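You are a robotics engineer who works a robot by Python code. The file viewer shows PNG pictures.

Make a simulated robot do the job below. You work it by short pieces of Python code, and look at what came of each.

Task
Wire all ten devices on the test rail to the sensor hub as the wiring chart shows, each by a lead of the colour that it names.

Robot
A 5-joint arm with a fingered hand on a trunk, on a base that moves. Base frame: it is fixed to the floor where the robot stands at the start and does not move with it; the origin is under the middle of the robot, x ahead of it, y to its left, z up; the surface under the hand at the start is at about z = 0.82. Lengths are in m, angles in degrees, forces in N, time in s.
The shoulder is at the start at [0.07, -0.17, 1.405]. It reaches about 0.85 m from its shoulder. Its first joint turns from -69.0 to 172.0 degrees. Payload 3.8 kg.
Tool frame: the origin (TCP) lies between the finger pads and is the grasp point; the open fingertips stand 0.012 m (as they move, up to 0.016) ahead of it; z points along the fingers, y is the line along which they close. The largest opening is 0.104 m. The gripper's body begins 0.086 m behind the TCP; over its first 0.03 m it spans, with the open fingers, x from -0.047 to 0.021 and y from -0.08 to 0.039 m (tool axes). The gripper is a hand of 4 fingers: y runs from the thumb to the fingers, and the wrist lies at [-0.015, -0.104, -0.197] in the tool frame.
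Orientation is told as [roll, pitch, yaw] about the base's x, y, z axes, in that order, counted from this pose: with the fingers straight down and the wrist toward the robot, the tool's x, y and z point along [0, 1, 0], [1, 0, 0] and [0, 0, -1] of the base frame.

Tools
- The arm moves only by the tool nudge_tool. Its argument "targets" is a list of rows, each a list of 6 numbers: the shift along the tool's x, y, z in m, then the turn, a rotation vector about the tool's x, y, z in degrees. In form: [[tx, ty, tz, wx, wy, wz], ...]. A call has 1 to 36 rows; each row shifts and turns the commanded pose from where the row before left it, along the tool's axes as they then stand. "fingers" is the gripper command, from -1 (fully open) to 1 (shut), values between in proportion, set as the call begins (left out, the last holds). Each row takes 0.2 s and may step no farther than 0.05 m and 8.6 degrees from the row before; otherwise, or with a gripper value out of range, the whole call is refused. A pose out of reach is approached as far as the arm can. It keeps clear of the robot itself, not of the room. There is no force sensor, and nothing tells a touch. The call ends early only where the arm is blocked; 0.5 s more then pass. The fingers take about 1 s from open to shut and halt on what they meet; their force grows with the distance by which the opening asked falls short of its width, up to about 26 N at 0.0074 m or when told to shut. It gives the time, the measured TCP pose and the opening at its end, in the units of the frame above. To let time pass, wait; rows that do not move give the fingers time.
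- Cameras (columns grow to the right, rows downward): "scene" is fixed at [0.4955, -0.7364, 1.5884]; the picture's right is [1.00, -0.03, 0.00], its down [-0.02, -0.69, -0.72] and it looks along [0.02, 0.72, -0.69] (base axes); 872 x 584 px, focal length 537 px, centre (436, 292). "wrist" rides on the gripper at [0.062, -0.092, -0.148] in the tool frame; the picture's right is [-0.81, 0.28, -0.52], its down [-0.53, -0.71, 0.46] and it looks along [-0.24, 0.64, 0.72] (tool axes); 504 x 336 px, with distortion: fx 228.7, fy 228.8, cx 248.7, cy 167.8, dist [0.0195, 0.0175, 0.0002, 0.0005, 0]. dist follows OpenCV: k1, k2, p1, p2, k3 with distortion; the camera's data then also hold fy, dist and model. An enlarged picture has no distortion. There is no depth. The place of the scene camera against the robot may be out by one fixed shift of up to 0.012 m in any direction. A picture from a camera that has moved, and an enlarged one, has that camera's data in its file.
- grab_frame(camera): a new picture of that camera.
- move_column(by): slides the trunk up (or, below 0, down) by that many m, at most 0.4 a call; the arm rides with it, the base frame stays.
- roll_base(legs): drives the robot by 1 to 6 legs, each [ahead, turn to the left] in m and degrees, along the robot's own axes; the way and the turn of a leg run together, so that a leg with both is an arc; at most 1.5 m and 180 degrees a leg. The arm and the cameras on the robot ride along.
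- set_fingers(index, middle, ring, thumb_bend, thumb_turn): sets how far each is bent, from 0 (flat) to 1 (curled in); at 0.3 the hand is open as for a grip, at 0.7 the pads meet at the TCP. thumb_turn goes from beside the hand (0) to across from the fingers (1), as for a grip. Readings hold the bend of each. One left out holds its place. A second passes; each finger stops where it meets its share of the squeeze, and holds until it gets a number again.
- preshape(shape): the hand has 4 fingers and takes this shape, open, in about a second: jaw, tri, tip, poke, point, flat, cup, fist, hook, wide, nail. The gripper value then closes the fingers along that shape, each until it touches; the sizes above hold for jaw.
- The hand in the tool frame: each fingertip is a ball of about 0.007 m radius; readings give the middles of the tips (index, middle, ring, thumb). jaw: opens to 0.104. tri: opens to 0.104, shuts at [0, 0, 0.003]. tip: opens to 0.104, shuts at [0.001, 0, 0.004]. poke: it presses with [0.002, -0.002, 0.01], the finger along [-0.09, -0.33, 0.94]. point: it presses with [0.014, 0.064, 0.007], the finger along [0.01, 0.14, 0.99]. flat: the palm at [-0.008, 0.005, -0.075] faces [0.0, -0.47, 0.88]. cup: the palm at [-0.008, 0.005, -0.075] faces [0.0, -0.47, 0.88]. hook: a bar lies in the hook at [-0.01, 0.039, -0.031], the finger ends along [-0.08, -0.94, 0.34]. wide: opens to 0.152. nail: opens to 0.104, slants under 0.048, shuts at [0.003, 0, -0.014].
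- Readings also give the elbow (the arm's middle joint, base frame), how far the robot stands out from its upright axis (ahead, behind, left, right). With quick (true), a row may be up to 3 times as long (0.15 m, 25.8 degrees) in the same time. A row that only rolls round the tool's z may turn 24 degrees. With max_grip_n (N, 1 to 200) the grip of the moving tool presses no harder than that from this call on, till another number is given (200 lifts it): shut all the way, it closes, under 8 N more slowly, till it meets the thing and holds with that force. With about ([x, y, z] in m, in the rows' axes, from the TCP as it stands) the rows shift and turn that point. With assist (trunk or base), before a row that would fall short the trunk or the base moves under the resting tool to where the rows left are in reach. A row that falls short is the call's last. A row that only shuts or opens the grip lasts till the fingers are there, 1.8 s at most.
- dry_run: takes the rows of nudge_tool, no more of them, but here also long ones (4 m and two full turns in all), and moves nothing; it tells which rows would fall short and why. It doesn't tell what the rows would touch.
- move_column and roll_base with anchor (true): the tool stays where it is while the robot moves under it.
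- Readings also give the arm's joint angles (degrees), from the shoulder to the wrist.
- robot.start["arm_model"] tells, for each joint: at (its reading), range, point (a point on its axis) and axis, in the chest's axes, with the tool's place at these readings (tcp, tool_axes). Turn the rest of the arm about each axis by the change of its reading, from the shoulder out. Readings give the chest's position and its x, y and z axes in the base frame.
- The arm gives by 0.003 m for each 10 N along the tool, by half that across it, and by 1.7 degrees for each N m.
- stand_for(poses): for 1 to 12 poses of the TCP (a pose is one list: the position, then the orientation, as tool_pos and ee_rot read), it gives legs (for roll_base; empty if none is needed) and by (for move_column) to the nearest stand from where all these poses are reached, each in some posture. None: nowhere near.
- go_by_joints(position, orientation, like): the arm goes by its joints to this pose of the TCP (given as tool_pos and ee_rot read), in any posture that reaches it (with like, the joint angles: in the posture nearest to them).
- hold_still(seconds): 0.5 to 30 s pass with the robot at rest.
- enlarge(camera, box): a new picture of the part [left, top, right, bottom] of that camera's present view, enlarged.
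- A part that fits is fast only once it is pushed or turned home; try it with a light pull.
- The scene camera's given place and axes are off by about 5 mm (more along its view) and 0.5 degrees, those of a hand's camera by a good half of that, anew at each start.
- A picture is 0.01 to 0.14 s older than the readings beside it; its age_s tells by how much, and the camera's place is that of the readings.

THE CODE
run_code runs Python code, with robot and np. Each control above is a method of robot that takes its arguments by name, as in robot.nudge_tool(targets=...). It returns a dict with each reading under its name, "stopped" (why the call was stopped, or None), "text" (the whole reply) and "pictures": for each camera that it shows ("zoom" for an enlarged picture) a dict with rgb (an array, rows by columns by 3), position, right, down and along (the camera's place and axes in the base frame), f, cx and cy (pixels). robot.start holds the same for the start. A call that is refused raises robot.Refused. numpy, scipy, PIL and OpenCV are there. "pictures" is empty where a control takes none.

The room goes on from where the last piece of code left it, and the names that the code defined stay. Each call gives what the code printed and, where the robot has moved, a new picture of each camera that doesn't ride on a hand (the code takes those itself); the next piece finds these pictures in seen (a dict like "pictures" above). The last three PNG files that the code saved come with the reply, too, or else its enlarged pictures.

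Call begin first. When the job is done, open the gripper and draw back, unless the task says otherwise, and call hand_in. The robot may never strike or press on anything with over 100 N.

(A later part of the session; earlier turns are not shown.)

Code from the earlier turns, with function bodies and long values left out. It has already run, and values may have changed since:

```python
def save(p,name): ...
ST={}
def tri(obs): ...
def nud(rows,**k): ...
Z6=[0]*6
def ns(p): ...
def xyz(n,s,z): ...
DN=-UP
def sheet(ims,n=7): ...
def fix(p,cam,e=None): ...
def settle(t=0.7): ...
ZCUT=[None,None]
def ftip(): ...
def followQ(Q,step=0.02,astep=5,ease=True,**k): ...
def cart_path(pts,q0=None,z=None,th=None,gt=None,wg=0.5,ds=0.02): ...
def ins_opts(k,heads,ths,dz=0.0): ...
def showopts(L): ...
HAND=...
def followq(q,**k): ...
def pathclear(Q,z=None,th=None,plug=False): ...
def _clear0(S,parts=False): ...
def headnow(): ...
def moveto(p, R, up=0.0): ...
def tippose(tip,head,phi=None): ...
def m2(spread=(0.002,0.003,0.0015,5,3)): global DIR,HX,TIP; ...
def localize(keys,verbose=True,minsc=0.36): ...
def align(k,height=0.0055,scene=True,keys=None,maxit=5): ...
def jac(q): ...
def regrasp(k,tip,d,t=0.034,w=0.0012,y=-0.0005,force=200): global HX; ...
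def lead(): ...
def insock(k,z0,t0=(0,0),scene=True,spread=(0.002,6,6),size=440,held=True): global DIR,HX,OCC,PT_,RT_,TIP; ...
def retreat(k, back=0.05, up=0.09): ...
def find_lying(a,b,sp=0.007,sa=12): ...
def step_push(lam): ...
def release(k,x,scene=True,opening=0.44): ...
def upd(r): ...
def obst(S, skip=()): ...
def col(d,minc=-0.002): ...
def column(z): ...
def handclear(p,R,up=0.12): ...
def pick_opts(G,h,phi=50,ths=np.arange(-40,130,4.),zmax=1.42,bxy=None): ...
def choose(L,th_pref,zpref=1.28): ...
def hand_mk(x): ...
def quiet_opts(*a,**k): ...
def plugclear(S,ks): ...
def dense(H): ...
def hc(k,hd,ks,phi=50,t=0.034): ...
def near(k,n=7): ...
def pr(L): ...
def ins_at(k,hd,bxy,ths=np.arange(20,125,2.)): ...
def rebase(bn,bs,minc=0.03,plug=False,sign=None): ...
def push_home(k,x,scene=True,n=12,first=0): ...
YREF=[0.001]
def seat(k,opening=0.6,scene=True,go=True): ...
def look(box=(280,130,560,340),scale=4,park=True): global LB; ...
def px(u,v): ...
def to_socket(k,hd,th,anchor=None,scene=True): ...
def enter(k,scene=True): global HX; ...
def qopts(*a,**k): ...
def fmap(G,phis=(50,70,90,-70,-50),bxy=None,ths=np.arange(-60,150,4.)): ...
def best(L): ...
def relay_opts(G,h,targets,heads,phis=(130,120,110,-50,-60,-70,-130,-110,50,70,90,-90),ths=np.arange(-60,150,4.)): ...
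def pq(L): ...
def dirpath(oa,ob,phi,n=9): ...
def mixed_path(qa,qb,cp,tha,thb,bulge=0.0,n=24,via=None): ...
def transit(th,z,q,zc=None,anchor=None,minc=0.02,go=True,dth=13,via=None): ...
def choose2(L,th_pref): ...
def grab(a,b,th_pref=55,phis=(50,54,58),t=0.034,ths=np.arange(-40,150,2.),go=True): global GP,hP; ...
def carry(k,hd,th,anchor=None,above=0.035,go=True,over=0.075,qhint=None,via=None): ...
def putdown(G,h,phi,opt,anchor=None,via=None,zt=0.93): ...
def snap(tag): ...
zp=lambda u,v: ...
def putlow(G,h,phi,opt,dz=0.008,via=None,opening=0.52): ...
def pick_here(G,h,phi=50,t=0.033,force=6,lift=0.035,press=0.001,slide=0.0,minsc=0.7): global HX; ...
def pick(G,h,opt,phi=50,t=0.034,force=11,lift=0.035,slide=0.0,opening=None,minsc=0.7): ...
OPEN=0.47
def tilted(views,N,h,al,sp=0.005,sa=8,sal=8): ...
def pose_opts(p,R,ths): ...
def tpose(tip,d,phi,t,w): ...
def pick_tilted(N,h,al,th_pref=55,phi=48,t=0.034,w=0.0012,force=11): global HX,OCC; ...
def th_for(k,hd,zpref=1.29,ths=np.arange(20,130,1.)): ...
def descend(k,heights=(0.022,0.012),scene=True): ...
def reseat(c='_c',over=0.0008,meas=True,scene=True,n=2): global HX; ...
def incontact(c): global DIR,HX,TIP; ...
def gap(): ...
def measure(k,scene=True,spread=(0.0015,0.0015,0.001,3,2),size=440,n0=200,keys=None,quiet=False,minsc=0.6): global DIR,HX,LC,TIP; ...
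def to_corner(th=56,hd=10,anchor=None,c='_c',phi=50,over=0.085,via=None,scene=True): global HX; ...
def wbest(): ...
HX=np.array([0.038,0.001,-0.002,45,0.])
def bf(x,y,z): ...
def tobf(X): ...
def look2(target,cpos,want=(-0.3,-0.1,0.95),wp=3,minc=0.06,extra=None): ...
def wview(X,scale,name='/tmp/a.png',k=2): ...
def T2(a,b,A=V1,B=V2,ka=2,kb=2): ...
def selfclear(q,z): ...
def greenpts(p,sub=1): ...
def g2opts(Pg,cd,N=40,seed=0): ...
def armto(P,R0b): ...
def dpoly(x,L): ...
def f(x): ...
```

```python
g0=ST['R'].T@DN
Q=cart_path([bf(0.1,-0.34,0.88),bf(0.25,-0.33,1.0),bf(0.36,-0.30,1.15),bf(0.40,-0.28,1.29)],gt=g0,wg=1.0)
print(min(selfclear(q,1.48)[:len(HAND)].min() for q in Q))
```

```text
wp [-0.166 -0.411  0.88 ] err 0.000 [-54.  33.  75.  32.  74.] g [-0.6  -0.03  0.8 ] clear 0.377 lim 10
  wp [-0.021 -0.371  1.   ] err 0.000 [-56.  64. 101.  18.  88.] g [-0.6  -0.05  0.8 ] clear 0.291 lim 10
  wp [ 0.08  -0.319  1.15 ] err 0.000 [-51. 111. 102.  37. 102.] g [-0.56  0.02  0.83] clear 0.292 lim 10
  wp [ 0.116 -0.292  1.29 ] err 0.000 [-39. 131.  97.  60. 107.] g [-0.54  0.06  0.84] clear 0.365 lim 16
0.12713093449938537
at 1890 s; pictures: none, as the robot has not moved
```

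```python
followQ(Q,step=0.02,astep=4); settle(1.0)
pD=wview(ST['p'],1.2,'/tmp/a.png',k=2); print(np.round(ns(ST['p']),3),np.round(ST['q']))
```

```text
[ 0.118 -0.293  1.292] [-38. 131.  97.  61. 108.]
at 1903 s; pictures: scene, a.png
```

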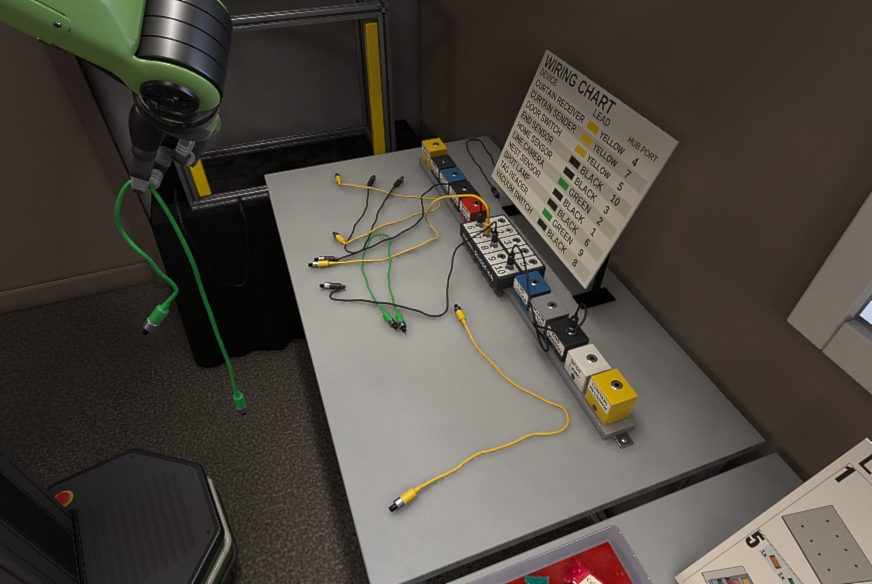

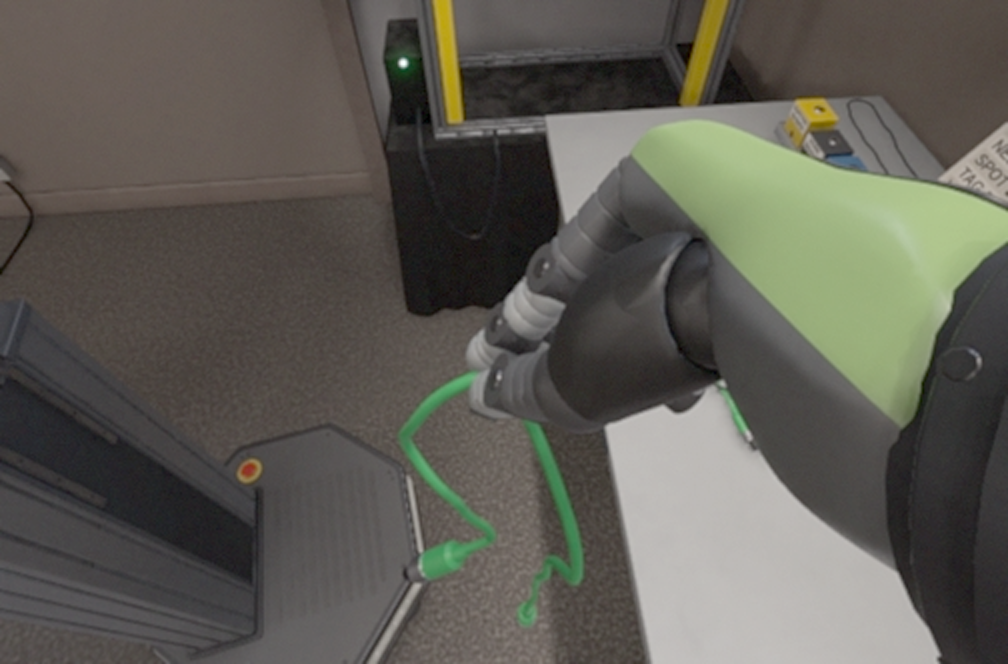

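```python
ps=fix(seen['scene'],'scene') if True else None
for a,b in (((243,414),(526,624)),((144,333),(408,575))):
    X,e=tri([(ps,*a),(pD,b[0]/2,b[1]/2)]); print(np.round(ns(X),3),e)
```

```text
[ 0.122 -0.326  0.904] [0.0004, 0.0004]
[ 0.053 -0.318  1.102] [0.0009, 0.0009]
at 1903 s; pictures: none, as the robot has not moved
```

```python
upd(robot.roll_base(legs=[[0.33,0]])); settle(1.0)
print(np.round(ns(ST['cp']),3),ST['th'],np.round(ns(ST['p']),3))
A=np.array([0.335,-0.215]); D=np.array([0.62,-0.78]); D/=np.linalg.norm(D)
Q=cart_path([xyz(A[0],A[1]+0.03,1.27)],gt=g0,wg=0.7)
q0=Q[-1]; PL=[]
for u in (0.06,0.12,0.18,0.24,0.30,0.35):
    zt=1.48-min(u,0.2); P=xyz(*(A+[0,0.03]+D*u),0.82+0.385-u); Qs=cart_path([P],q0=q0,z=zt,gt=g0,wg=0.5); q0=Qs[-1]; PL.append((zt,q0))
```

```text
[-0.007 -0.03   1.477] 30.570709169744795 [ 0.444 -0.223  1.291]
  wp [ 0.335 -0.185  1.27 ] err 0.000 [-43. 135. 111.  62. 101.] g [-0.7   0.04  0.71] clear 0.342 lim 12
  wp [ 0.372 -0.232  1.145] err 0.000 [-54. 131.  99.  60.  95.] g [-0.65  0.07  0.75] clear 0.314 lim 12
  wp [ 0.41  -0.279  1.085] err 0.000 [-54. 125.  88.  67.  93.] g [-0.61  0.04  0.79] clear 0.254 lim 12
  wp [ 0.447 -0.326  1.025] err 0.000 [-54. 122.  78.  69.  93.] g [-0.54  0.05  0.84] clear 0.194 lim 12
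  wp [ 0.484 -0.373  0.965] err 0.000 [-56. 119.  75.  56.  93.] g [-0.37  0.11  0.92] clear 0.132 lim 10
  wp [ 0.521 -0.42   0.905] err 0.000 [-56. 113.  82.  22.  96.] g [-0.06  0.11  0.99] clear 0.072 lim 10
  wp [ 0.536 -0.46   0.88 ] err 0.030 [-58. 107.  92. -16. 146.] g [-0.23  0.01  0.97] clear 0.048 lim 8
at 1909 s; pictures: scene
```

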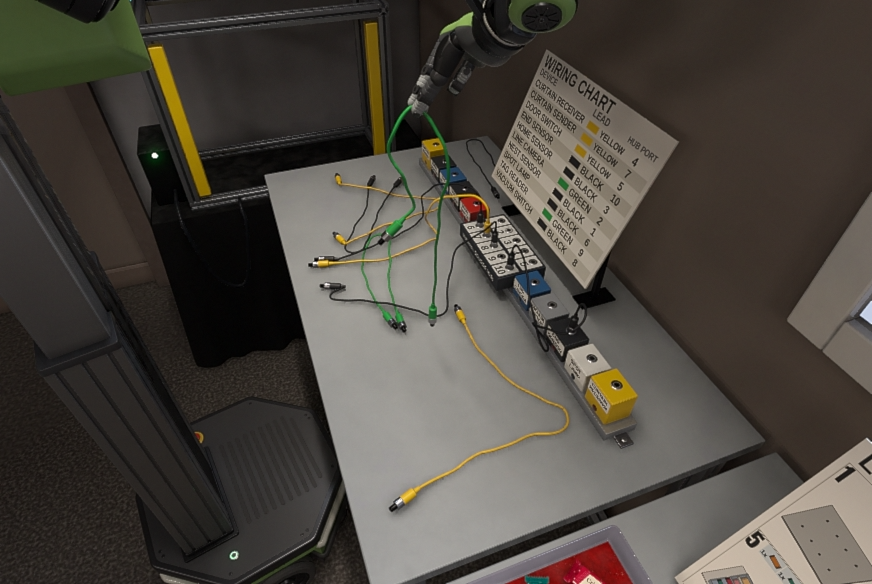

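```python
import io,contextlib
def quiet(fn,*a,**k):
    with contextlib.redirect_stdout(io.StringIO()): return fn(*a,**k)
A0=A+[0,0.03]
followQ(quiet(cart_path,[xyz(*A0,1.27)],gt=g0,wg=0.7)); settle(1.0)
col(1.204-ST['p'][2]); settle(0.5)
for i,u in enumerate(np.arange(0.03,0.19,0.03)):
    followQ(quiet(cart_path,[xyz(*(A0+D*u*1.05),ST['p'][2])],gt=g0,wg=0.5),step=0.012); col(1.204-u-ST['p'][2])
settle(0.5); print(np.round(ns(ST['p']),3),np.round(ST['q']),ST['cp'][2])
look((340,200,660,480),3,park=False)
```

```text
[ 0.453 -0.332  1.024] [-48. 122.  73.  83.  96.] 1.2325
at 1932 s; pictures: scene, a.png
```

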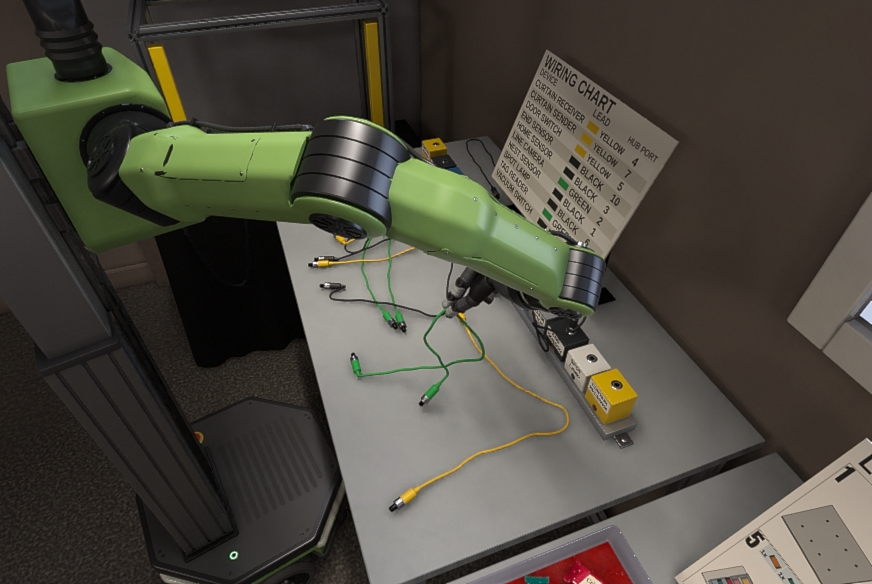

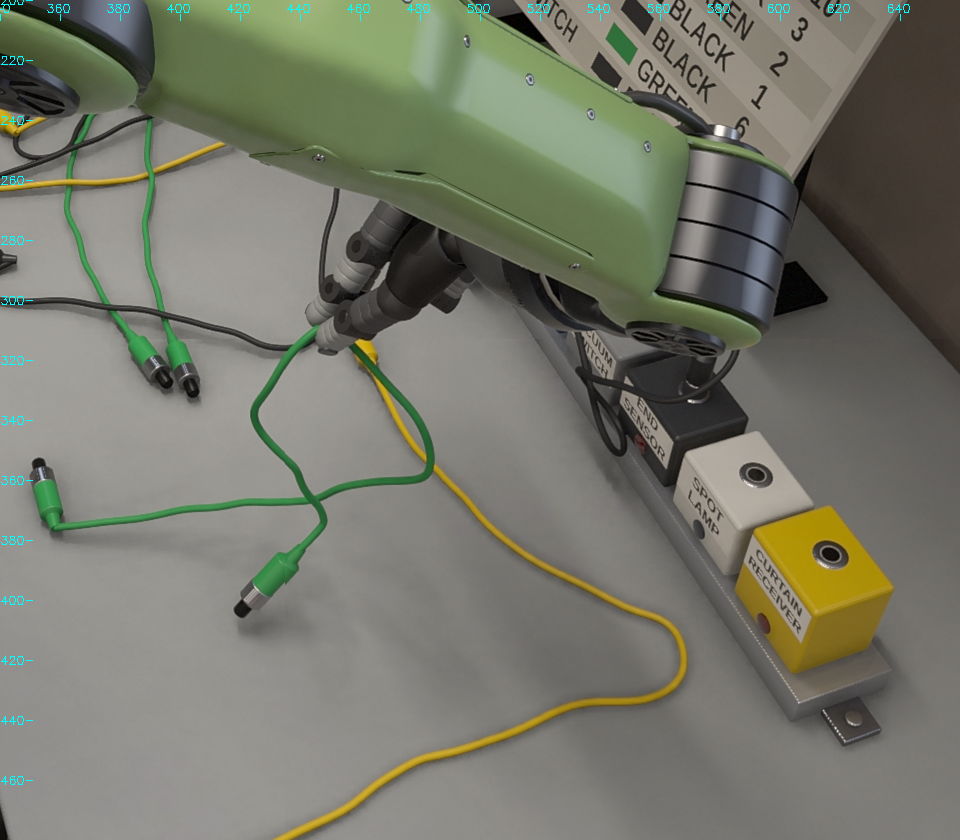

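```python
g1=np.array([-0.3,0.1,0.95])
Q=cart_path([xyz(0.50,-0.40,1.015)],gt=g1,wg=0.7); followQ(Q,step=0.012); settle(0.5)
look((340,260,660,500),3,park=False)
```

```text
wp [ 0.5   -0.4    1.015] err 0.000 [-50. 120.  61.  80.  90.] g [-0.4  -0.    0.92] clear 0.171 lim 16
at 1938 s; pictures: scene, a.png
```

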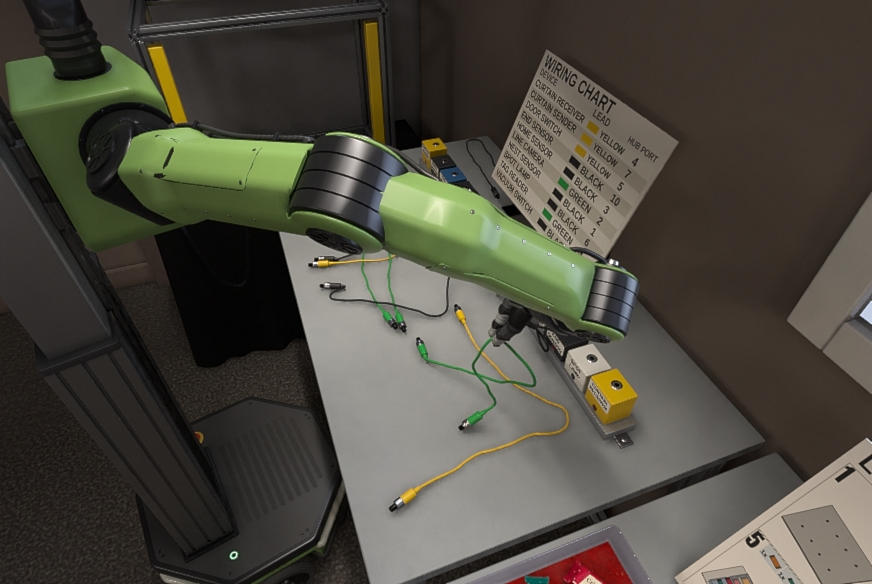

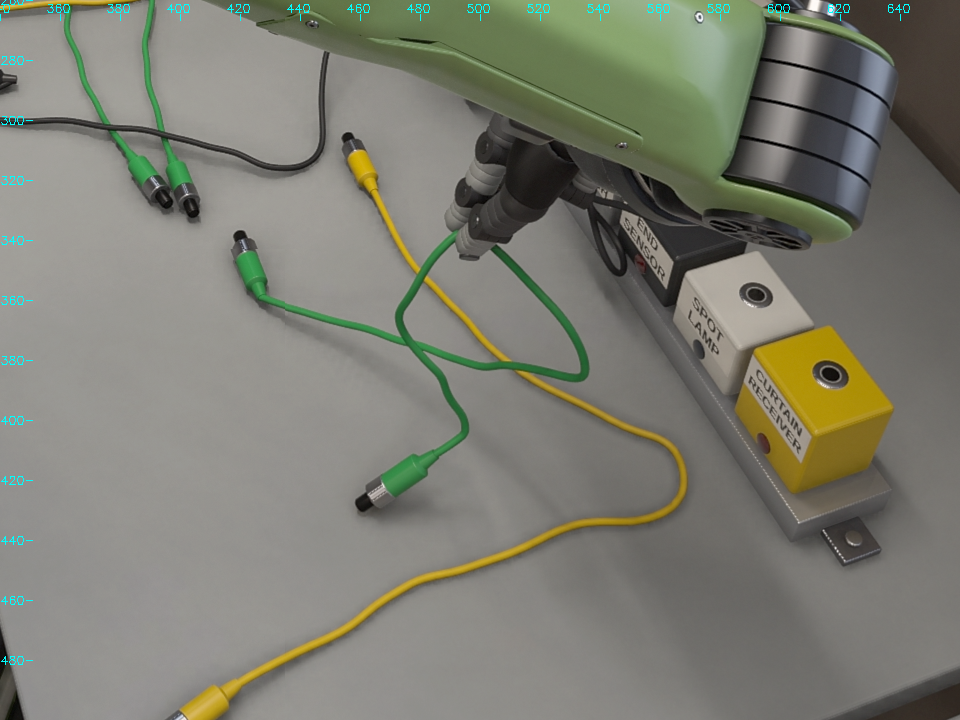

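```python
for P in ((0.505,-0.425),(0.51,-0.445),(0.51,-0.46)):
    col(-0.045); followQ(cart_path([xyz(*P,ST['p'][2])],gt=ST['R'].T@DN,wg=0.3),step=0.012)
settle(0.5); print(np.round(ns(ST['p']),3))
look((340,260,660,500),3,park=False)
```

```text
wp [ 0.505 -0.425  0.969] err 0.000 [-50. 118.  57.  80.  90.] g [-0.36 -0.01  0.93] clear 0.132 lim 16
  wp [ 0.51  -0.445  0.924] err 0.000 [-50. 116.  54.  80.  90.] g [-0.33 -0.01  0.94] clear 0.091 lim 16
  wp [ 0.51 -0.46  0.88] err 0.000 [-50. 115.  52.  80.  90.] g [-0.31 -0.02  0.95] clear 0.048 lim 16
[ 0.511 -0.461  0.878]
at 1947 s; pictures: scene, a.png
```

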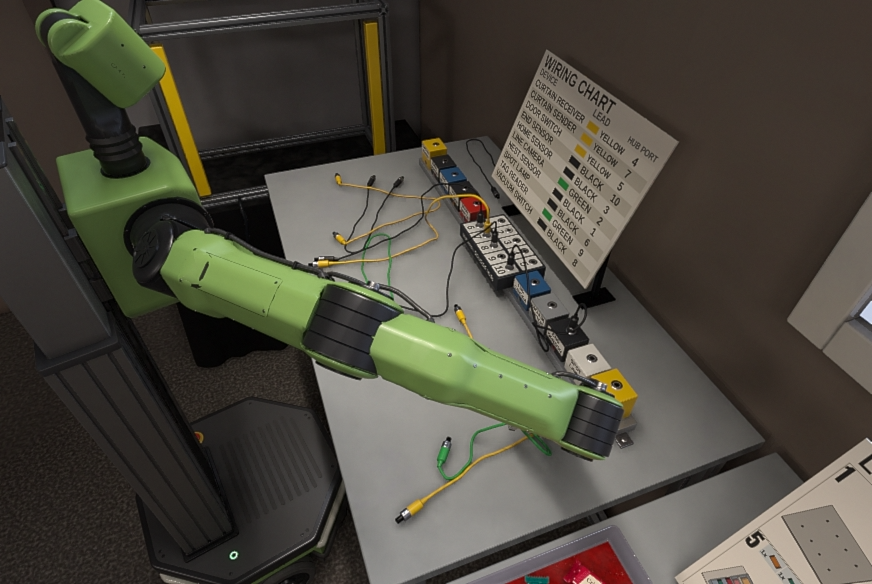

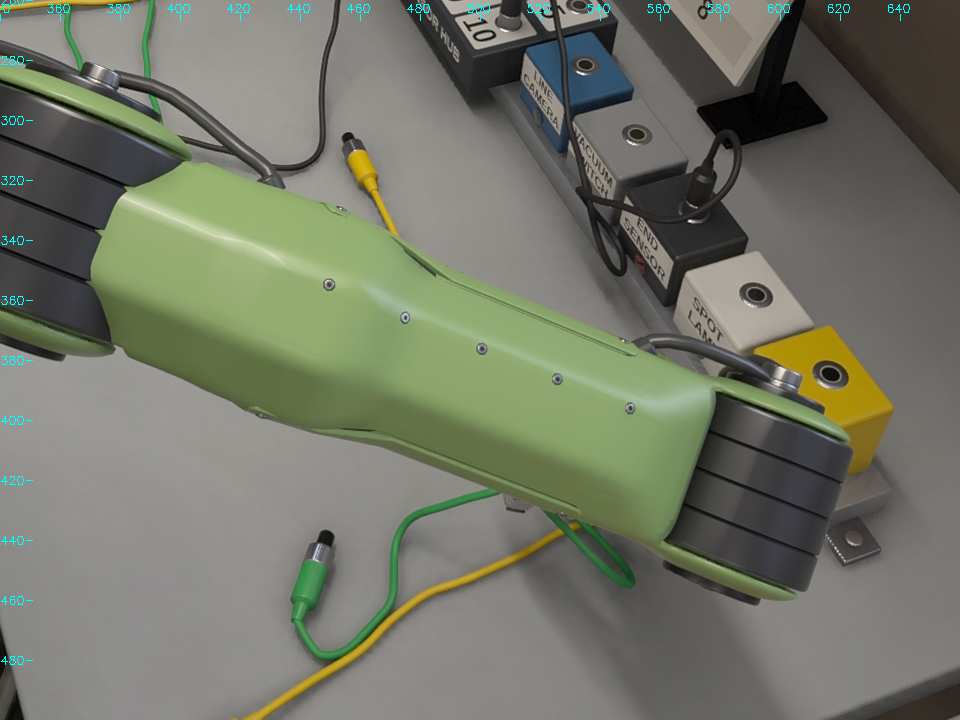

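```python
col(-0.028); nud([Z6]*4,fingers=0.2); col(0.03); col(0.12); col(0.2)
upd(robot.preshape(shape='tip')); nud([Z6]*2,fingers=OPEN,max_grip_n=11)
look((290,150,650,540),3)
```

```text
at 1966 s; pictures: scene, a.png
```

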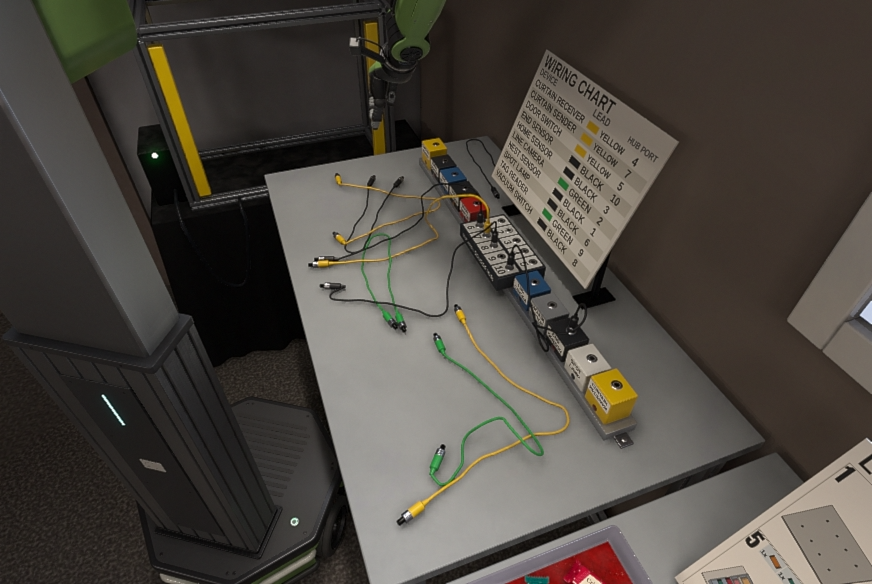

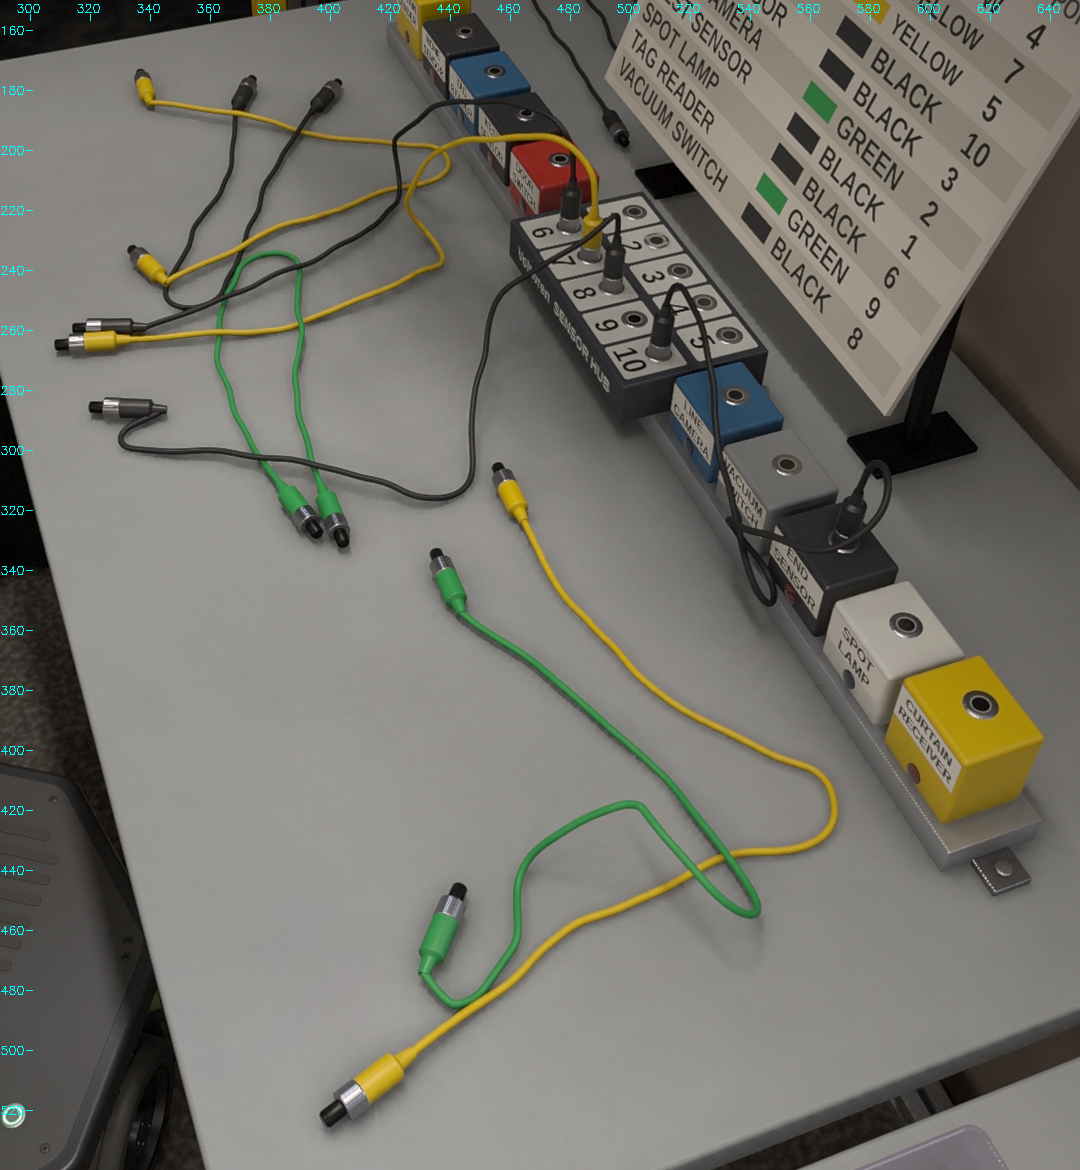

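```python
SKIP=[]; o=grab(px(435,549),px(455,598),th_pref=56); print(wbest(),gap(),ST['th'],np.round(ST['q']))
```

```text
plug [ 0.4691 -0.242   0.8271] head 106.4 [1.99]
phi 50
  th 52 z 1.367 [-43.  52.  81.  15. 105.] m 22 g 2.0
 pick offset [  0.3  -3.1 -17.3] head 105.7 [1.19]
 pick offset [-0.8 -0.7 -4.8] head 105.6 [1.6]
HX [33.4  1.6  1.6 43.6 -0.3] [1.72] open 0.0119 [  0.   14.8   3.8   1.1 -10.4   2.7]
5.4 25.2 52.1365741876131 [-43.  52.  80.  16. 104.]
at 1980 s; pictures: scene, a.png
```

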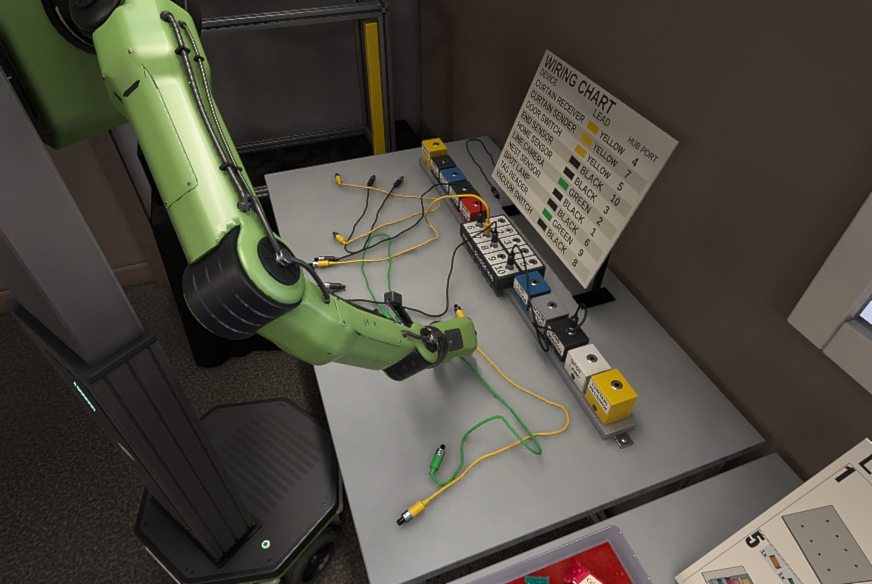

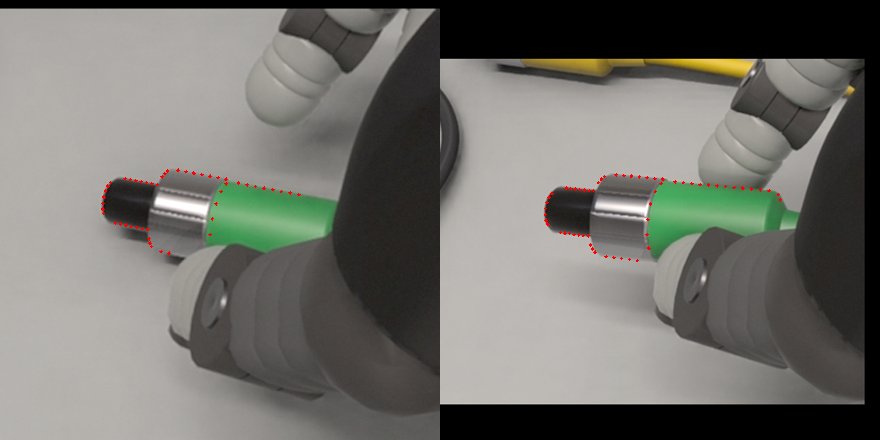

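```python
th=th_for('_c',10); o=to_corner(th,10,phi=46); print(wbest(),gap()); save(sheet(o,len(o)),'/tmp/b.png'); look((380,180,620,420),4,park=False)
```

```text
posture _c 10 th 56.0 z 1.292 g 2.0 [-41.  75.  96.  11.   5.]
 transit: zc 1.460 turns 1 clear 0.085 far 0.00 n 0.47..0.60 s -0.25..-0.15 z 0.92..1.03
  loc [ 0.2 -0.1 -0.5] ['LC', '5'] of 2
HX [33.2  1.2  1.  44.7  1.4] [1.22, 0.66] | tip-sock n,s,z [-0.1  0.7 29.6] tilt [1.2 1.7] gap 25.2
2.3 25.2
at 1992 s; pictures: scene, b.png, a.png
```

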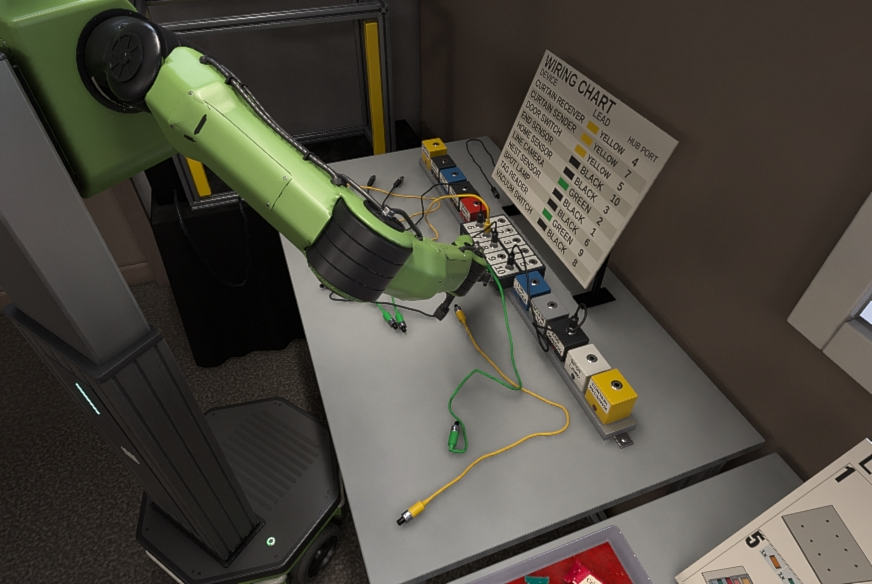

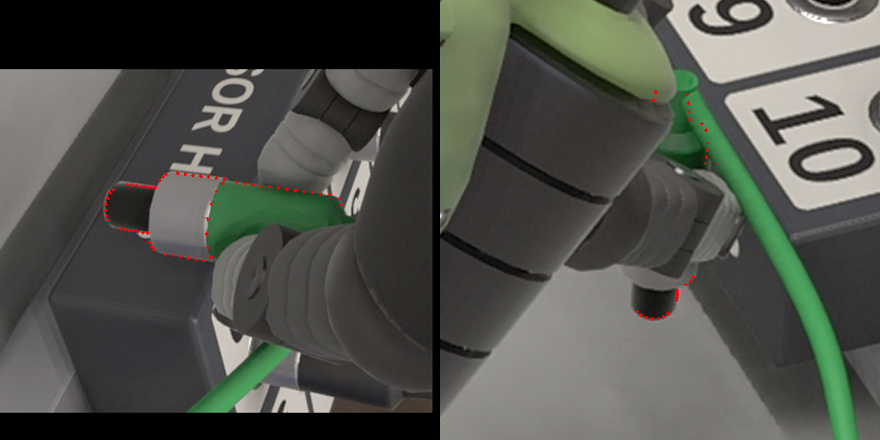

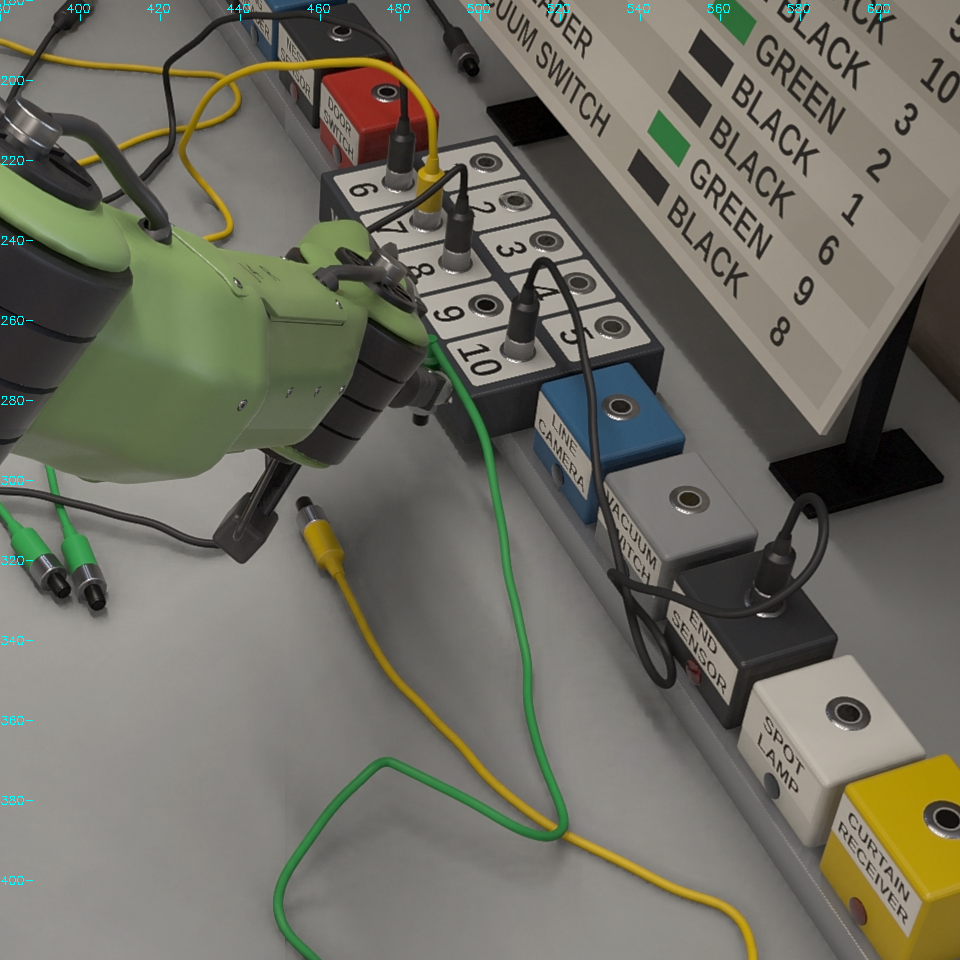

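```python
o=reseat('_c',over=0.0015,n=3); print(wbest(),gap(),ftip()); save(sheet(o,len(o)),'/tmp/a.png')
```

```text
reseat 14.6 4.7
  loc [-0.2  0.7 -1.1] ['LC', '5'] of 2
HX [32.8 -1.9  0.6 43.1  0.6] [1.35, 0.64] | tip-sock n,s,z [ 1.1  0.8 29.5] tilt [2.8 1.3] gap 25.3
0.6 25.3 [  0.4  15.2   5.3  -0.2 -10.1   2.7]
at 2002 s; pictures: scene, a.png
```

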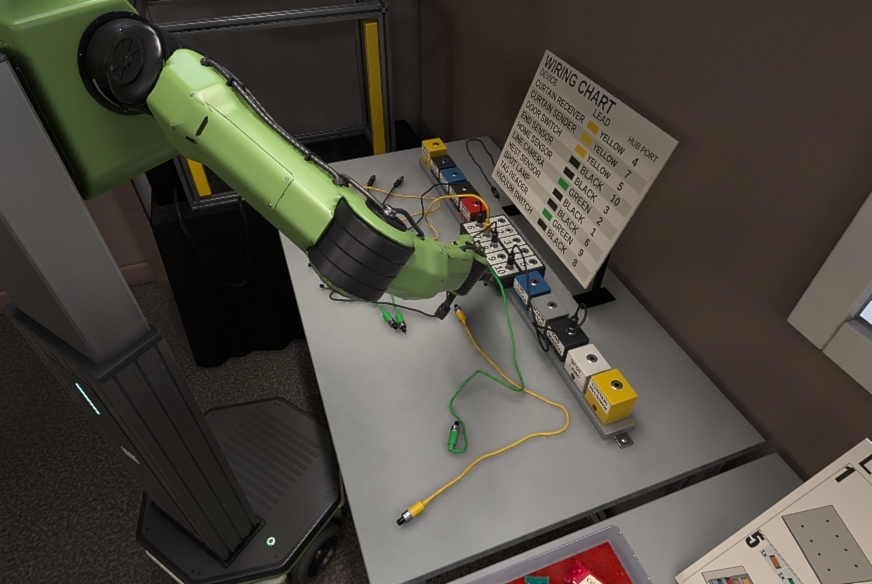

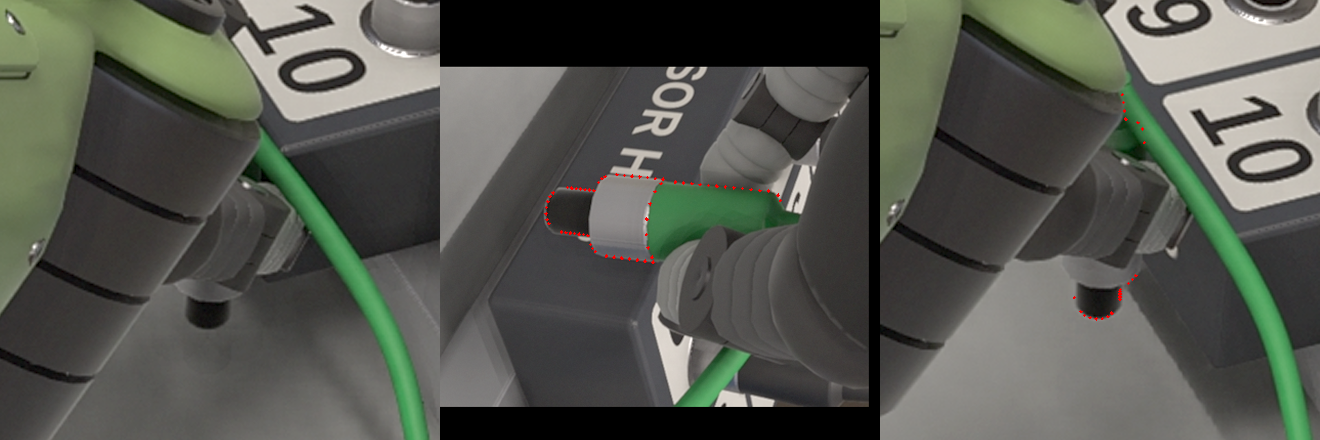

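```python
SKIP=['8','10']; th=th_for('9',-4); carry('9',-4,th,over=0.085); ZCUT[1]=None
o=measure('9',spread=(0.002,0.002,0.0015,6,5),n0=300); print(wbest(),gap()); save(sheet(o,len(o)),'/tmp/b.png'); look((420,180,600,360),5,park=False)
```

```text
posture 9 -4 th 61.0 z 1.292 g 1.7 [-36.  80. 101. -10.  22.]
 transit: zc 1.377 turns 1 clear 0.036 far 0.00 n 0.60..0.66 s -0.15..-0.07 z 0.95..1.01
  loc [ 0.6  0.5 -1.8] ['9', '4', '5', '1'] of 5
HX [33.9 -0.4  1.6 43.8  0. ] [1.3, 1.2] | tip-sock n,s,z [ 2.2  0.6 33.6] tilt [-0.9 -0.4] gap 25.3
0.8 25.3
at 2011 s; pictures: scene, b.png, a.png
```

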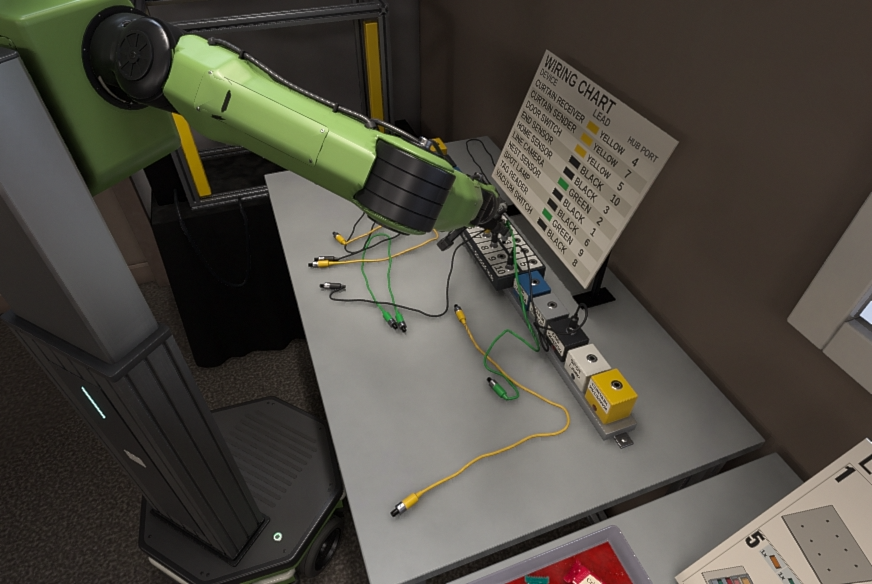

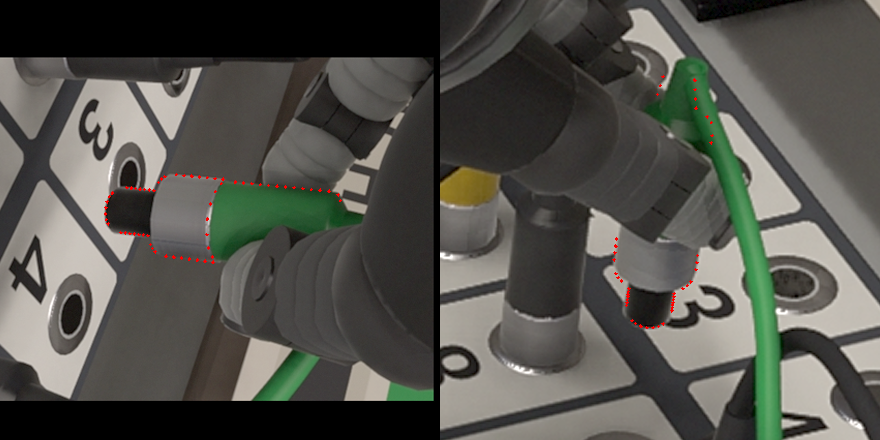

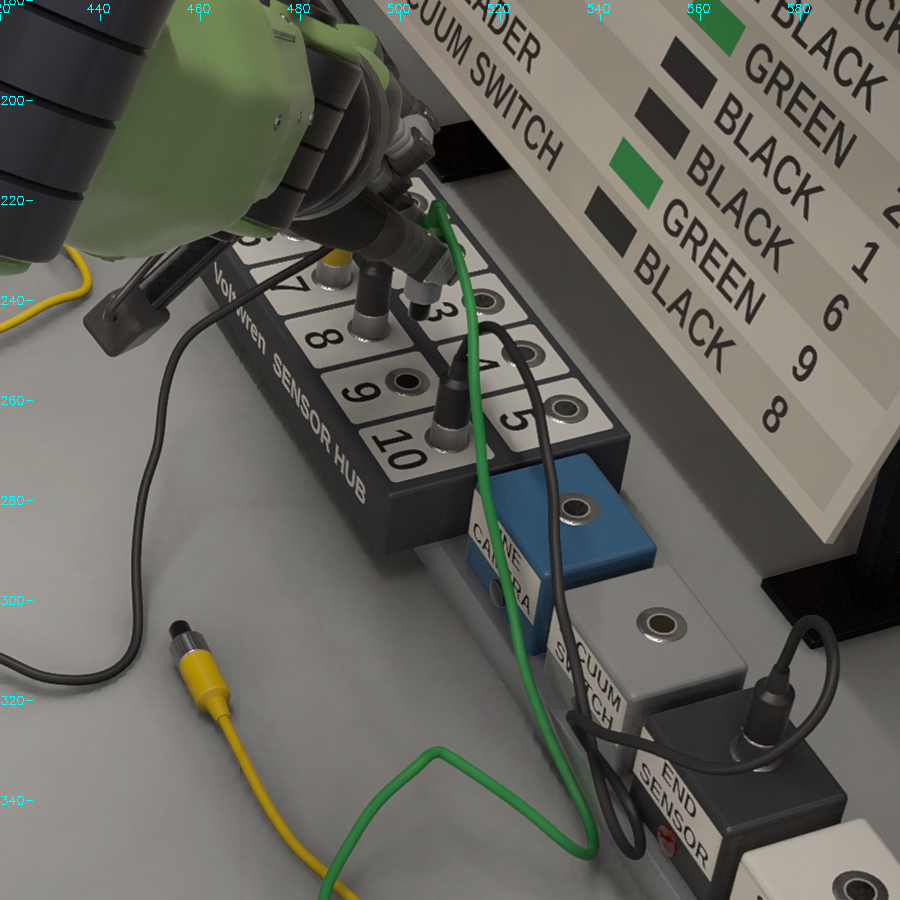

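```python
o=descend('9'); nud([Z6],fingers=1,max_grip_n=200); settle(0.5); o=measure('9',quiet=True); o=align('9',height=0.004) or o; print(wbest(),gap(),ftip())
```

```text
HX [33.8  0.9  2.3 46.8 -1.8] [1.39, 1.01] | tip-sock n,s,z [-0.6 -0.7 22.6] tilt [-4.1 -1.8] gap 25.3
HX [34.5  1.5  2.8 47.5 -2.6] [1.23, 0.96] | tip-sock n,s,z [-0.5 -0.6 10.8] tilt [-0.8 -1.1] gap 25.3
HX [34.4  1.4  3.  47.8 -3. ] [1.19, 0.98] | tip-sock n,s,z [-0.9 -0.7 11.2] tilt [-1.1 -1.5] gap 24.5
HX [33.7  0.8  2.4 47.5 -2.1] [1.42, 0.79] | tip-sock n,s,z [-0.2  0.5  4.8] tilt [0.2 1. ] gap 24.5
0.4 24.5 [ -0.5  14.4   4.6  -0.2 -10.1   2.7]
at 2018 s; pictures: scene, a.png
```

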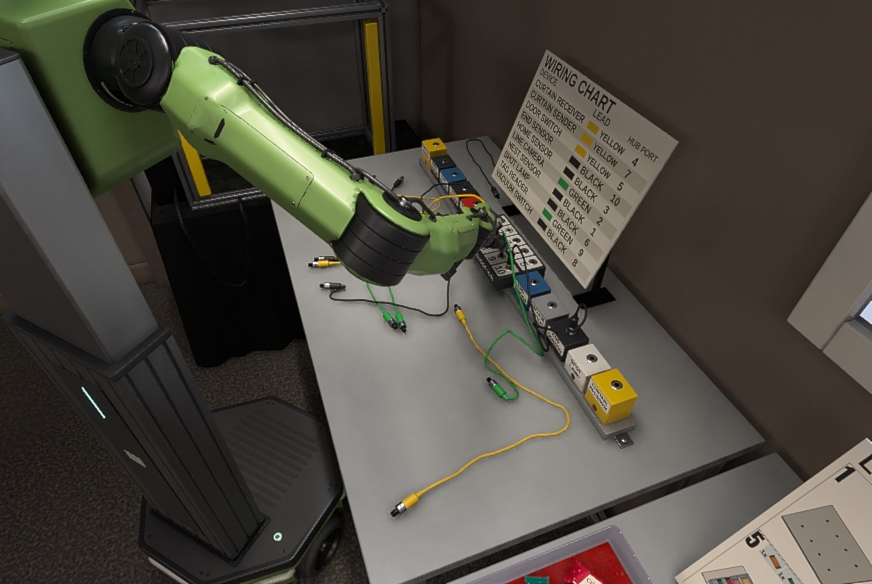

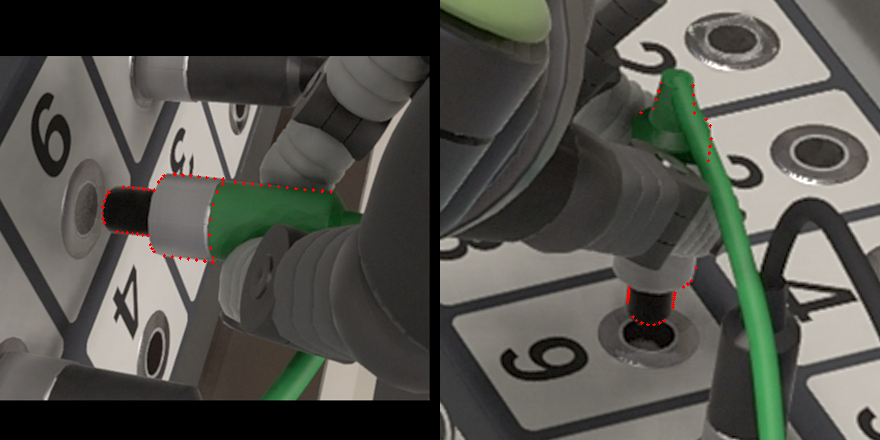

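```python
def seat(k,opening=0.6,scene=True,go=True):
    ft=ftip(); YREF[0]=np.clip((HX[2]+(ft[1]+ft[4])/2000)/2,-0.0005,0.0022); x,o=enter(k,scene=scene)
    if x[0]>0.004 and abs(HX[1])<0.0024: x,o=push_home(k,x,scene=scene)
    if x[0]>0.011 and go:
        x,o2=release(k,x,scene=scene,opening=opening); o=o+o2
    save(sheet(o,len(o)),'/tmp/a.png'); return x,o
x,o=seat('9',0.6)
```

```text
9 depth 3.2 tilt n 0.3 s -0.2 [1.06, 0.53] HX [33.8  1.3  2.7 47.4 -3.3] tool [-3.6 -2.8 33.3] [  0.3  14.3   3.7   0.1 -10.4   3.5]
9 depth 4.8 tilt n 1.0 s -2.1 [1.04, 0.44] HX [32.7  1.1  3.4 46.8 -5.4] tool [-3.8 -2.5 30.7] [-0.8 14.2  5.  -1.9 -8.3  3. ]
9 depth 5.7 tilt n 0.8 s -2.0 [0.87, 0.42] HX [32.5  1.3  3.6 46.9 -5.3] tool [-3.9 -2.9 29.7] [-0.8 14.2  5.  -0.6 -8.   2.6]
9 depth 6.5 tilt n -0.6 s -1.6 [0.89, 0.42] HX [32.4  1.2  3.6 48.5 -5. ] tool [-3.1 -3.1 28.7] [-0.8 14.2  5.  -2.4 -7.6  2.6]
9 depth 6.8 tilt n -0.6 s -1.0 [0.88, 0.45] HX [32.1  0.8  3.5 48.6 -4.5] tool [-2.5 -3.4 28. ] [-0.8 14.2  5.  -2.4 -7.6  2.6]
9 depth 7.0 tilt n -0.6 s -0.6 [0.87, 0.43] HX [32.   0.9  3.7 48.6 -4.1] tool [-2.6 -3.8 27.8] [-0.5 15.   4.5 -2.4 -7.6  2.6]
9 depth 7.6 tilt n -1.6 s -2.3 [0.76, 0.51] HX [31.8  1.5  4.1 50.2 -5.6] tool [-2.9 -3.4 27.1] [-0.5 15.   4.5 -2.4 -7.6  2.6]
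9 depth 7.6 tilt n -1.5 s -2.1 [0.79, 0.51] HX [31.9  1.6  4.1 50.1 -5.4] tool [-3.  -3.4 27.2] [-0.5 15.   4.5 -2.4 -7.6  2.6]
9 depth 9.1 tilt n -2.8 s -1.7 [0.72, 0.51] HX [32.1  1.4  4.2 51.3 -4.9] tool [-2.3 -3.7 25.8] [ 0.  15.2  4.1 -2.4 -7.6  2.6]
9 depth 11.0 tilt n -2.5 s -1.5 [0.68, 0.46] HX [32.5  1.6  4.4 50.9 -4.7] tool [-2.6 -4.2 24.3] [ 0.  15.2  4.1 -1.5 -7.8  2.5]
9 depth 11.5 tilt n -2.3 s -1.6 [0.7, 0.47] HX [32.4  1.8  4.6 50.8 -4.9] tool [-3.  -4.2 23.8] [ 0.  15.2  4.1 -1.5 -7.8  2.5]
9 depth 11.6 tilt n -1.8 s 2.4 [0.81, 0.4] HX [32.9  0.8  3.3 50.  -0.4] tool [-2.2 -4.5 23.9] [  1.   17.5   4.2   0.7 -17.3   3.1]
at 2037 s; pictures: scene, a.png
```

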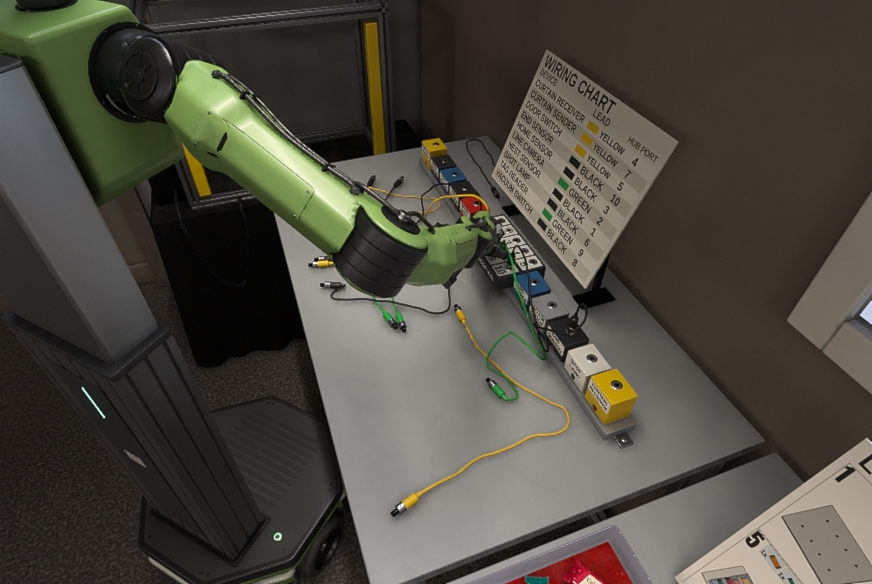

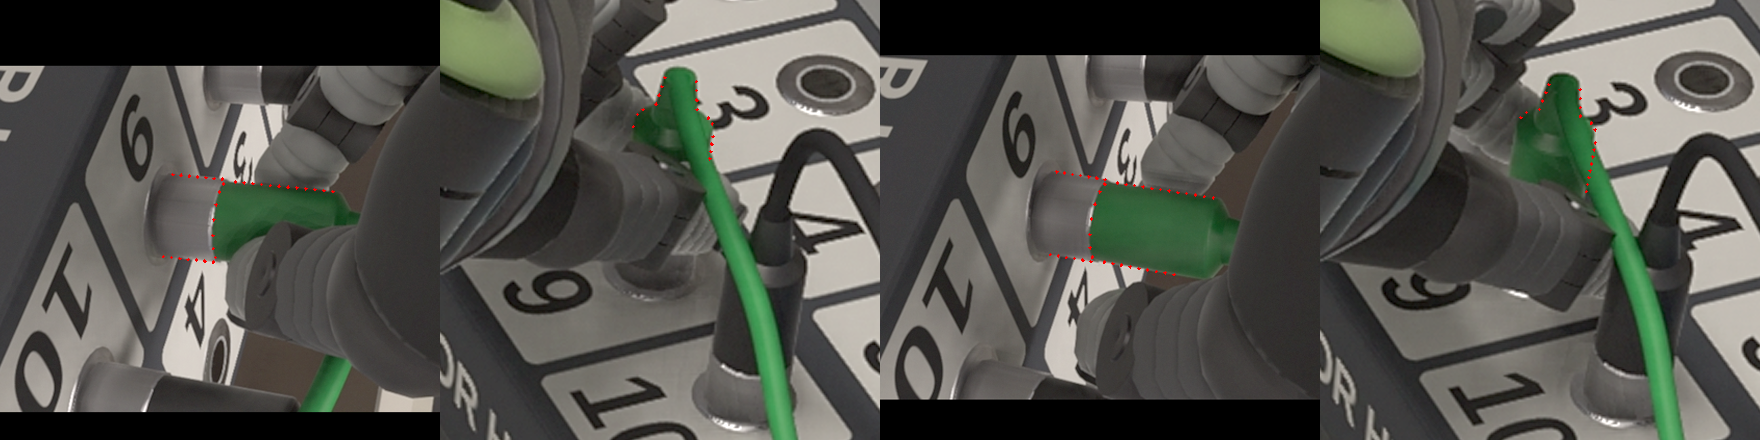

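```python
retreat('9'); SKIP=[]; look((290,130,650,540),3)
```

```text
at 2049 s; pictures: scene, a.png
```

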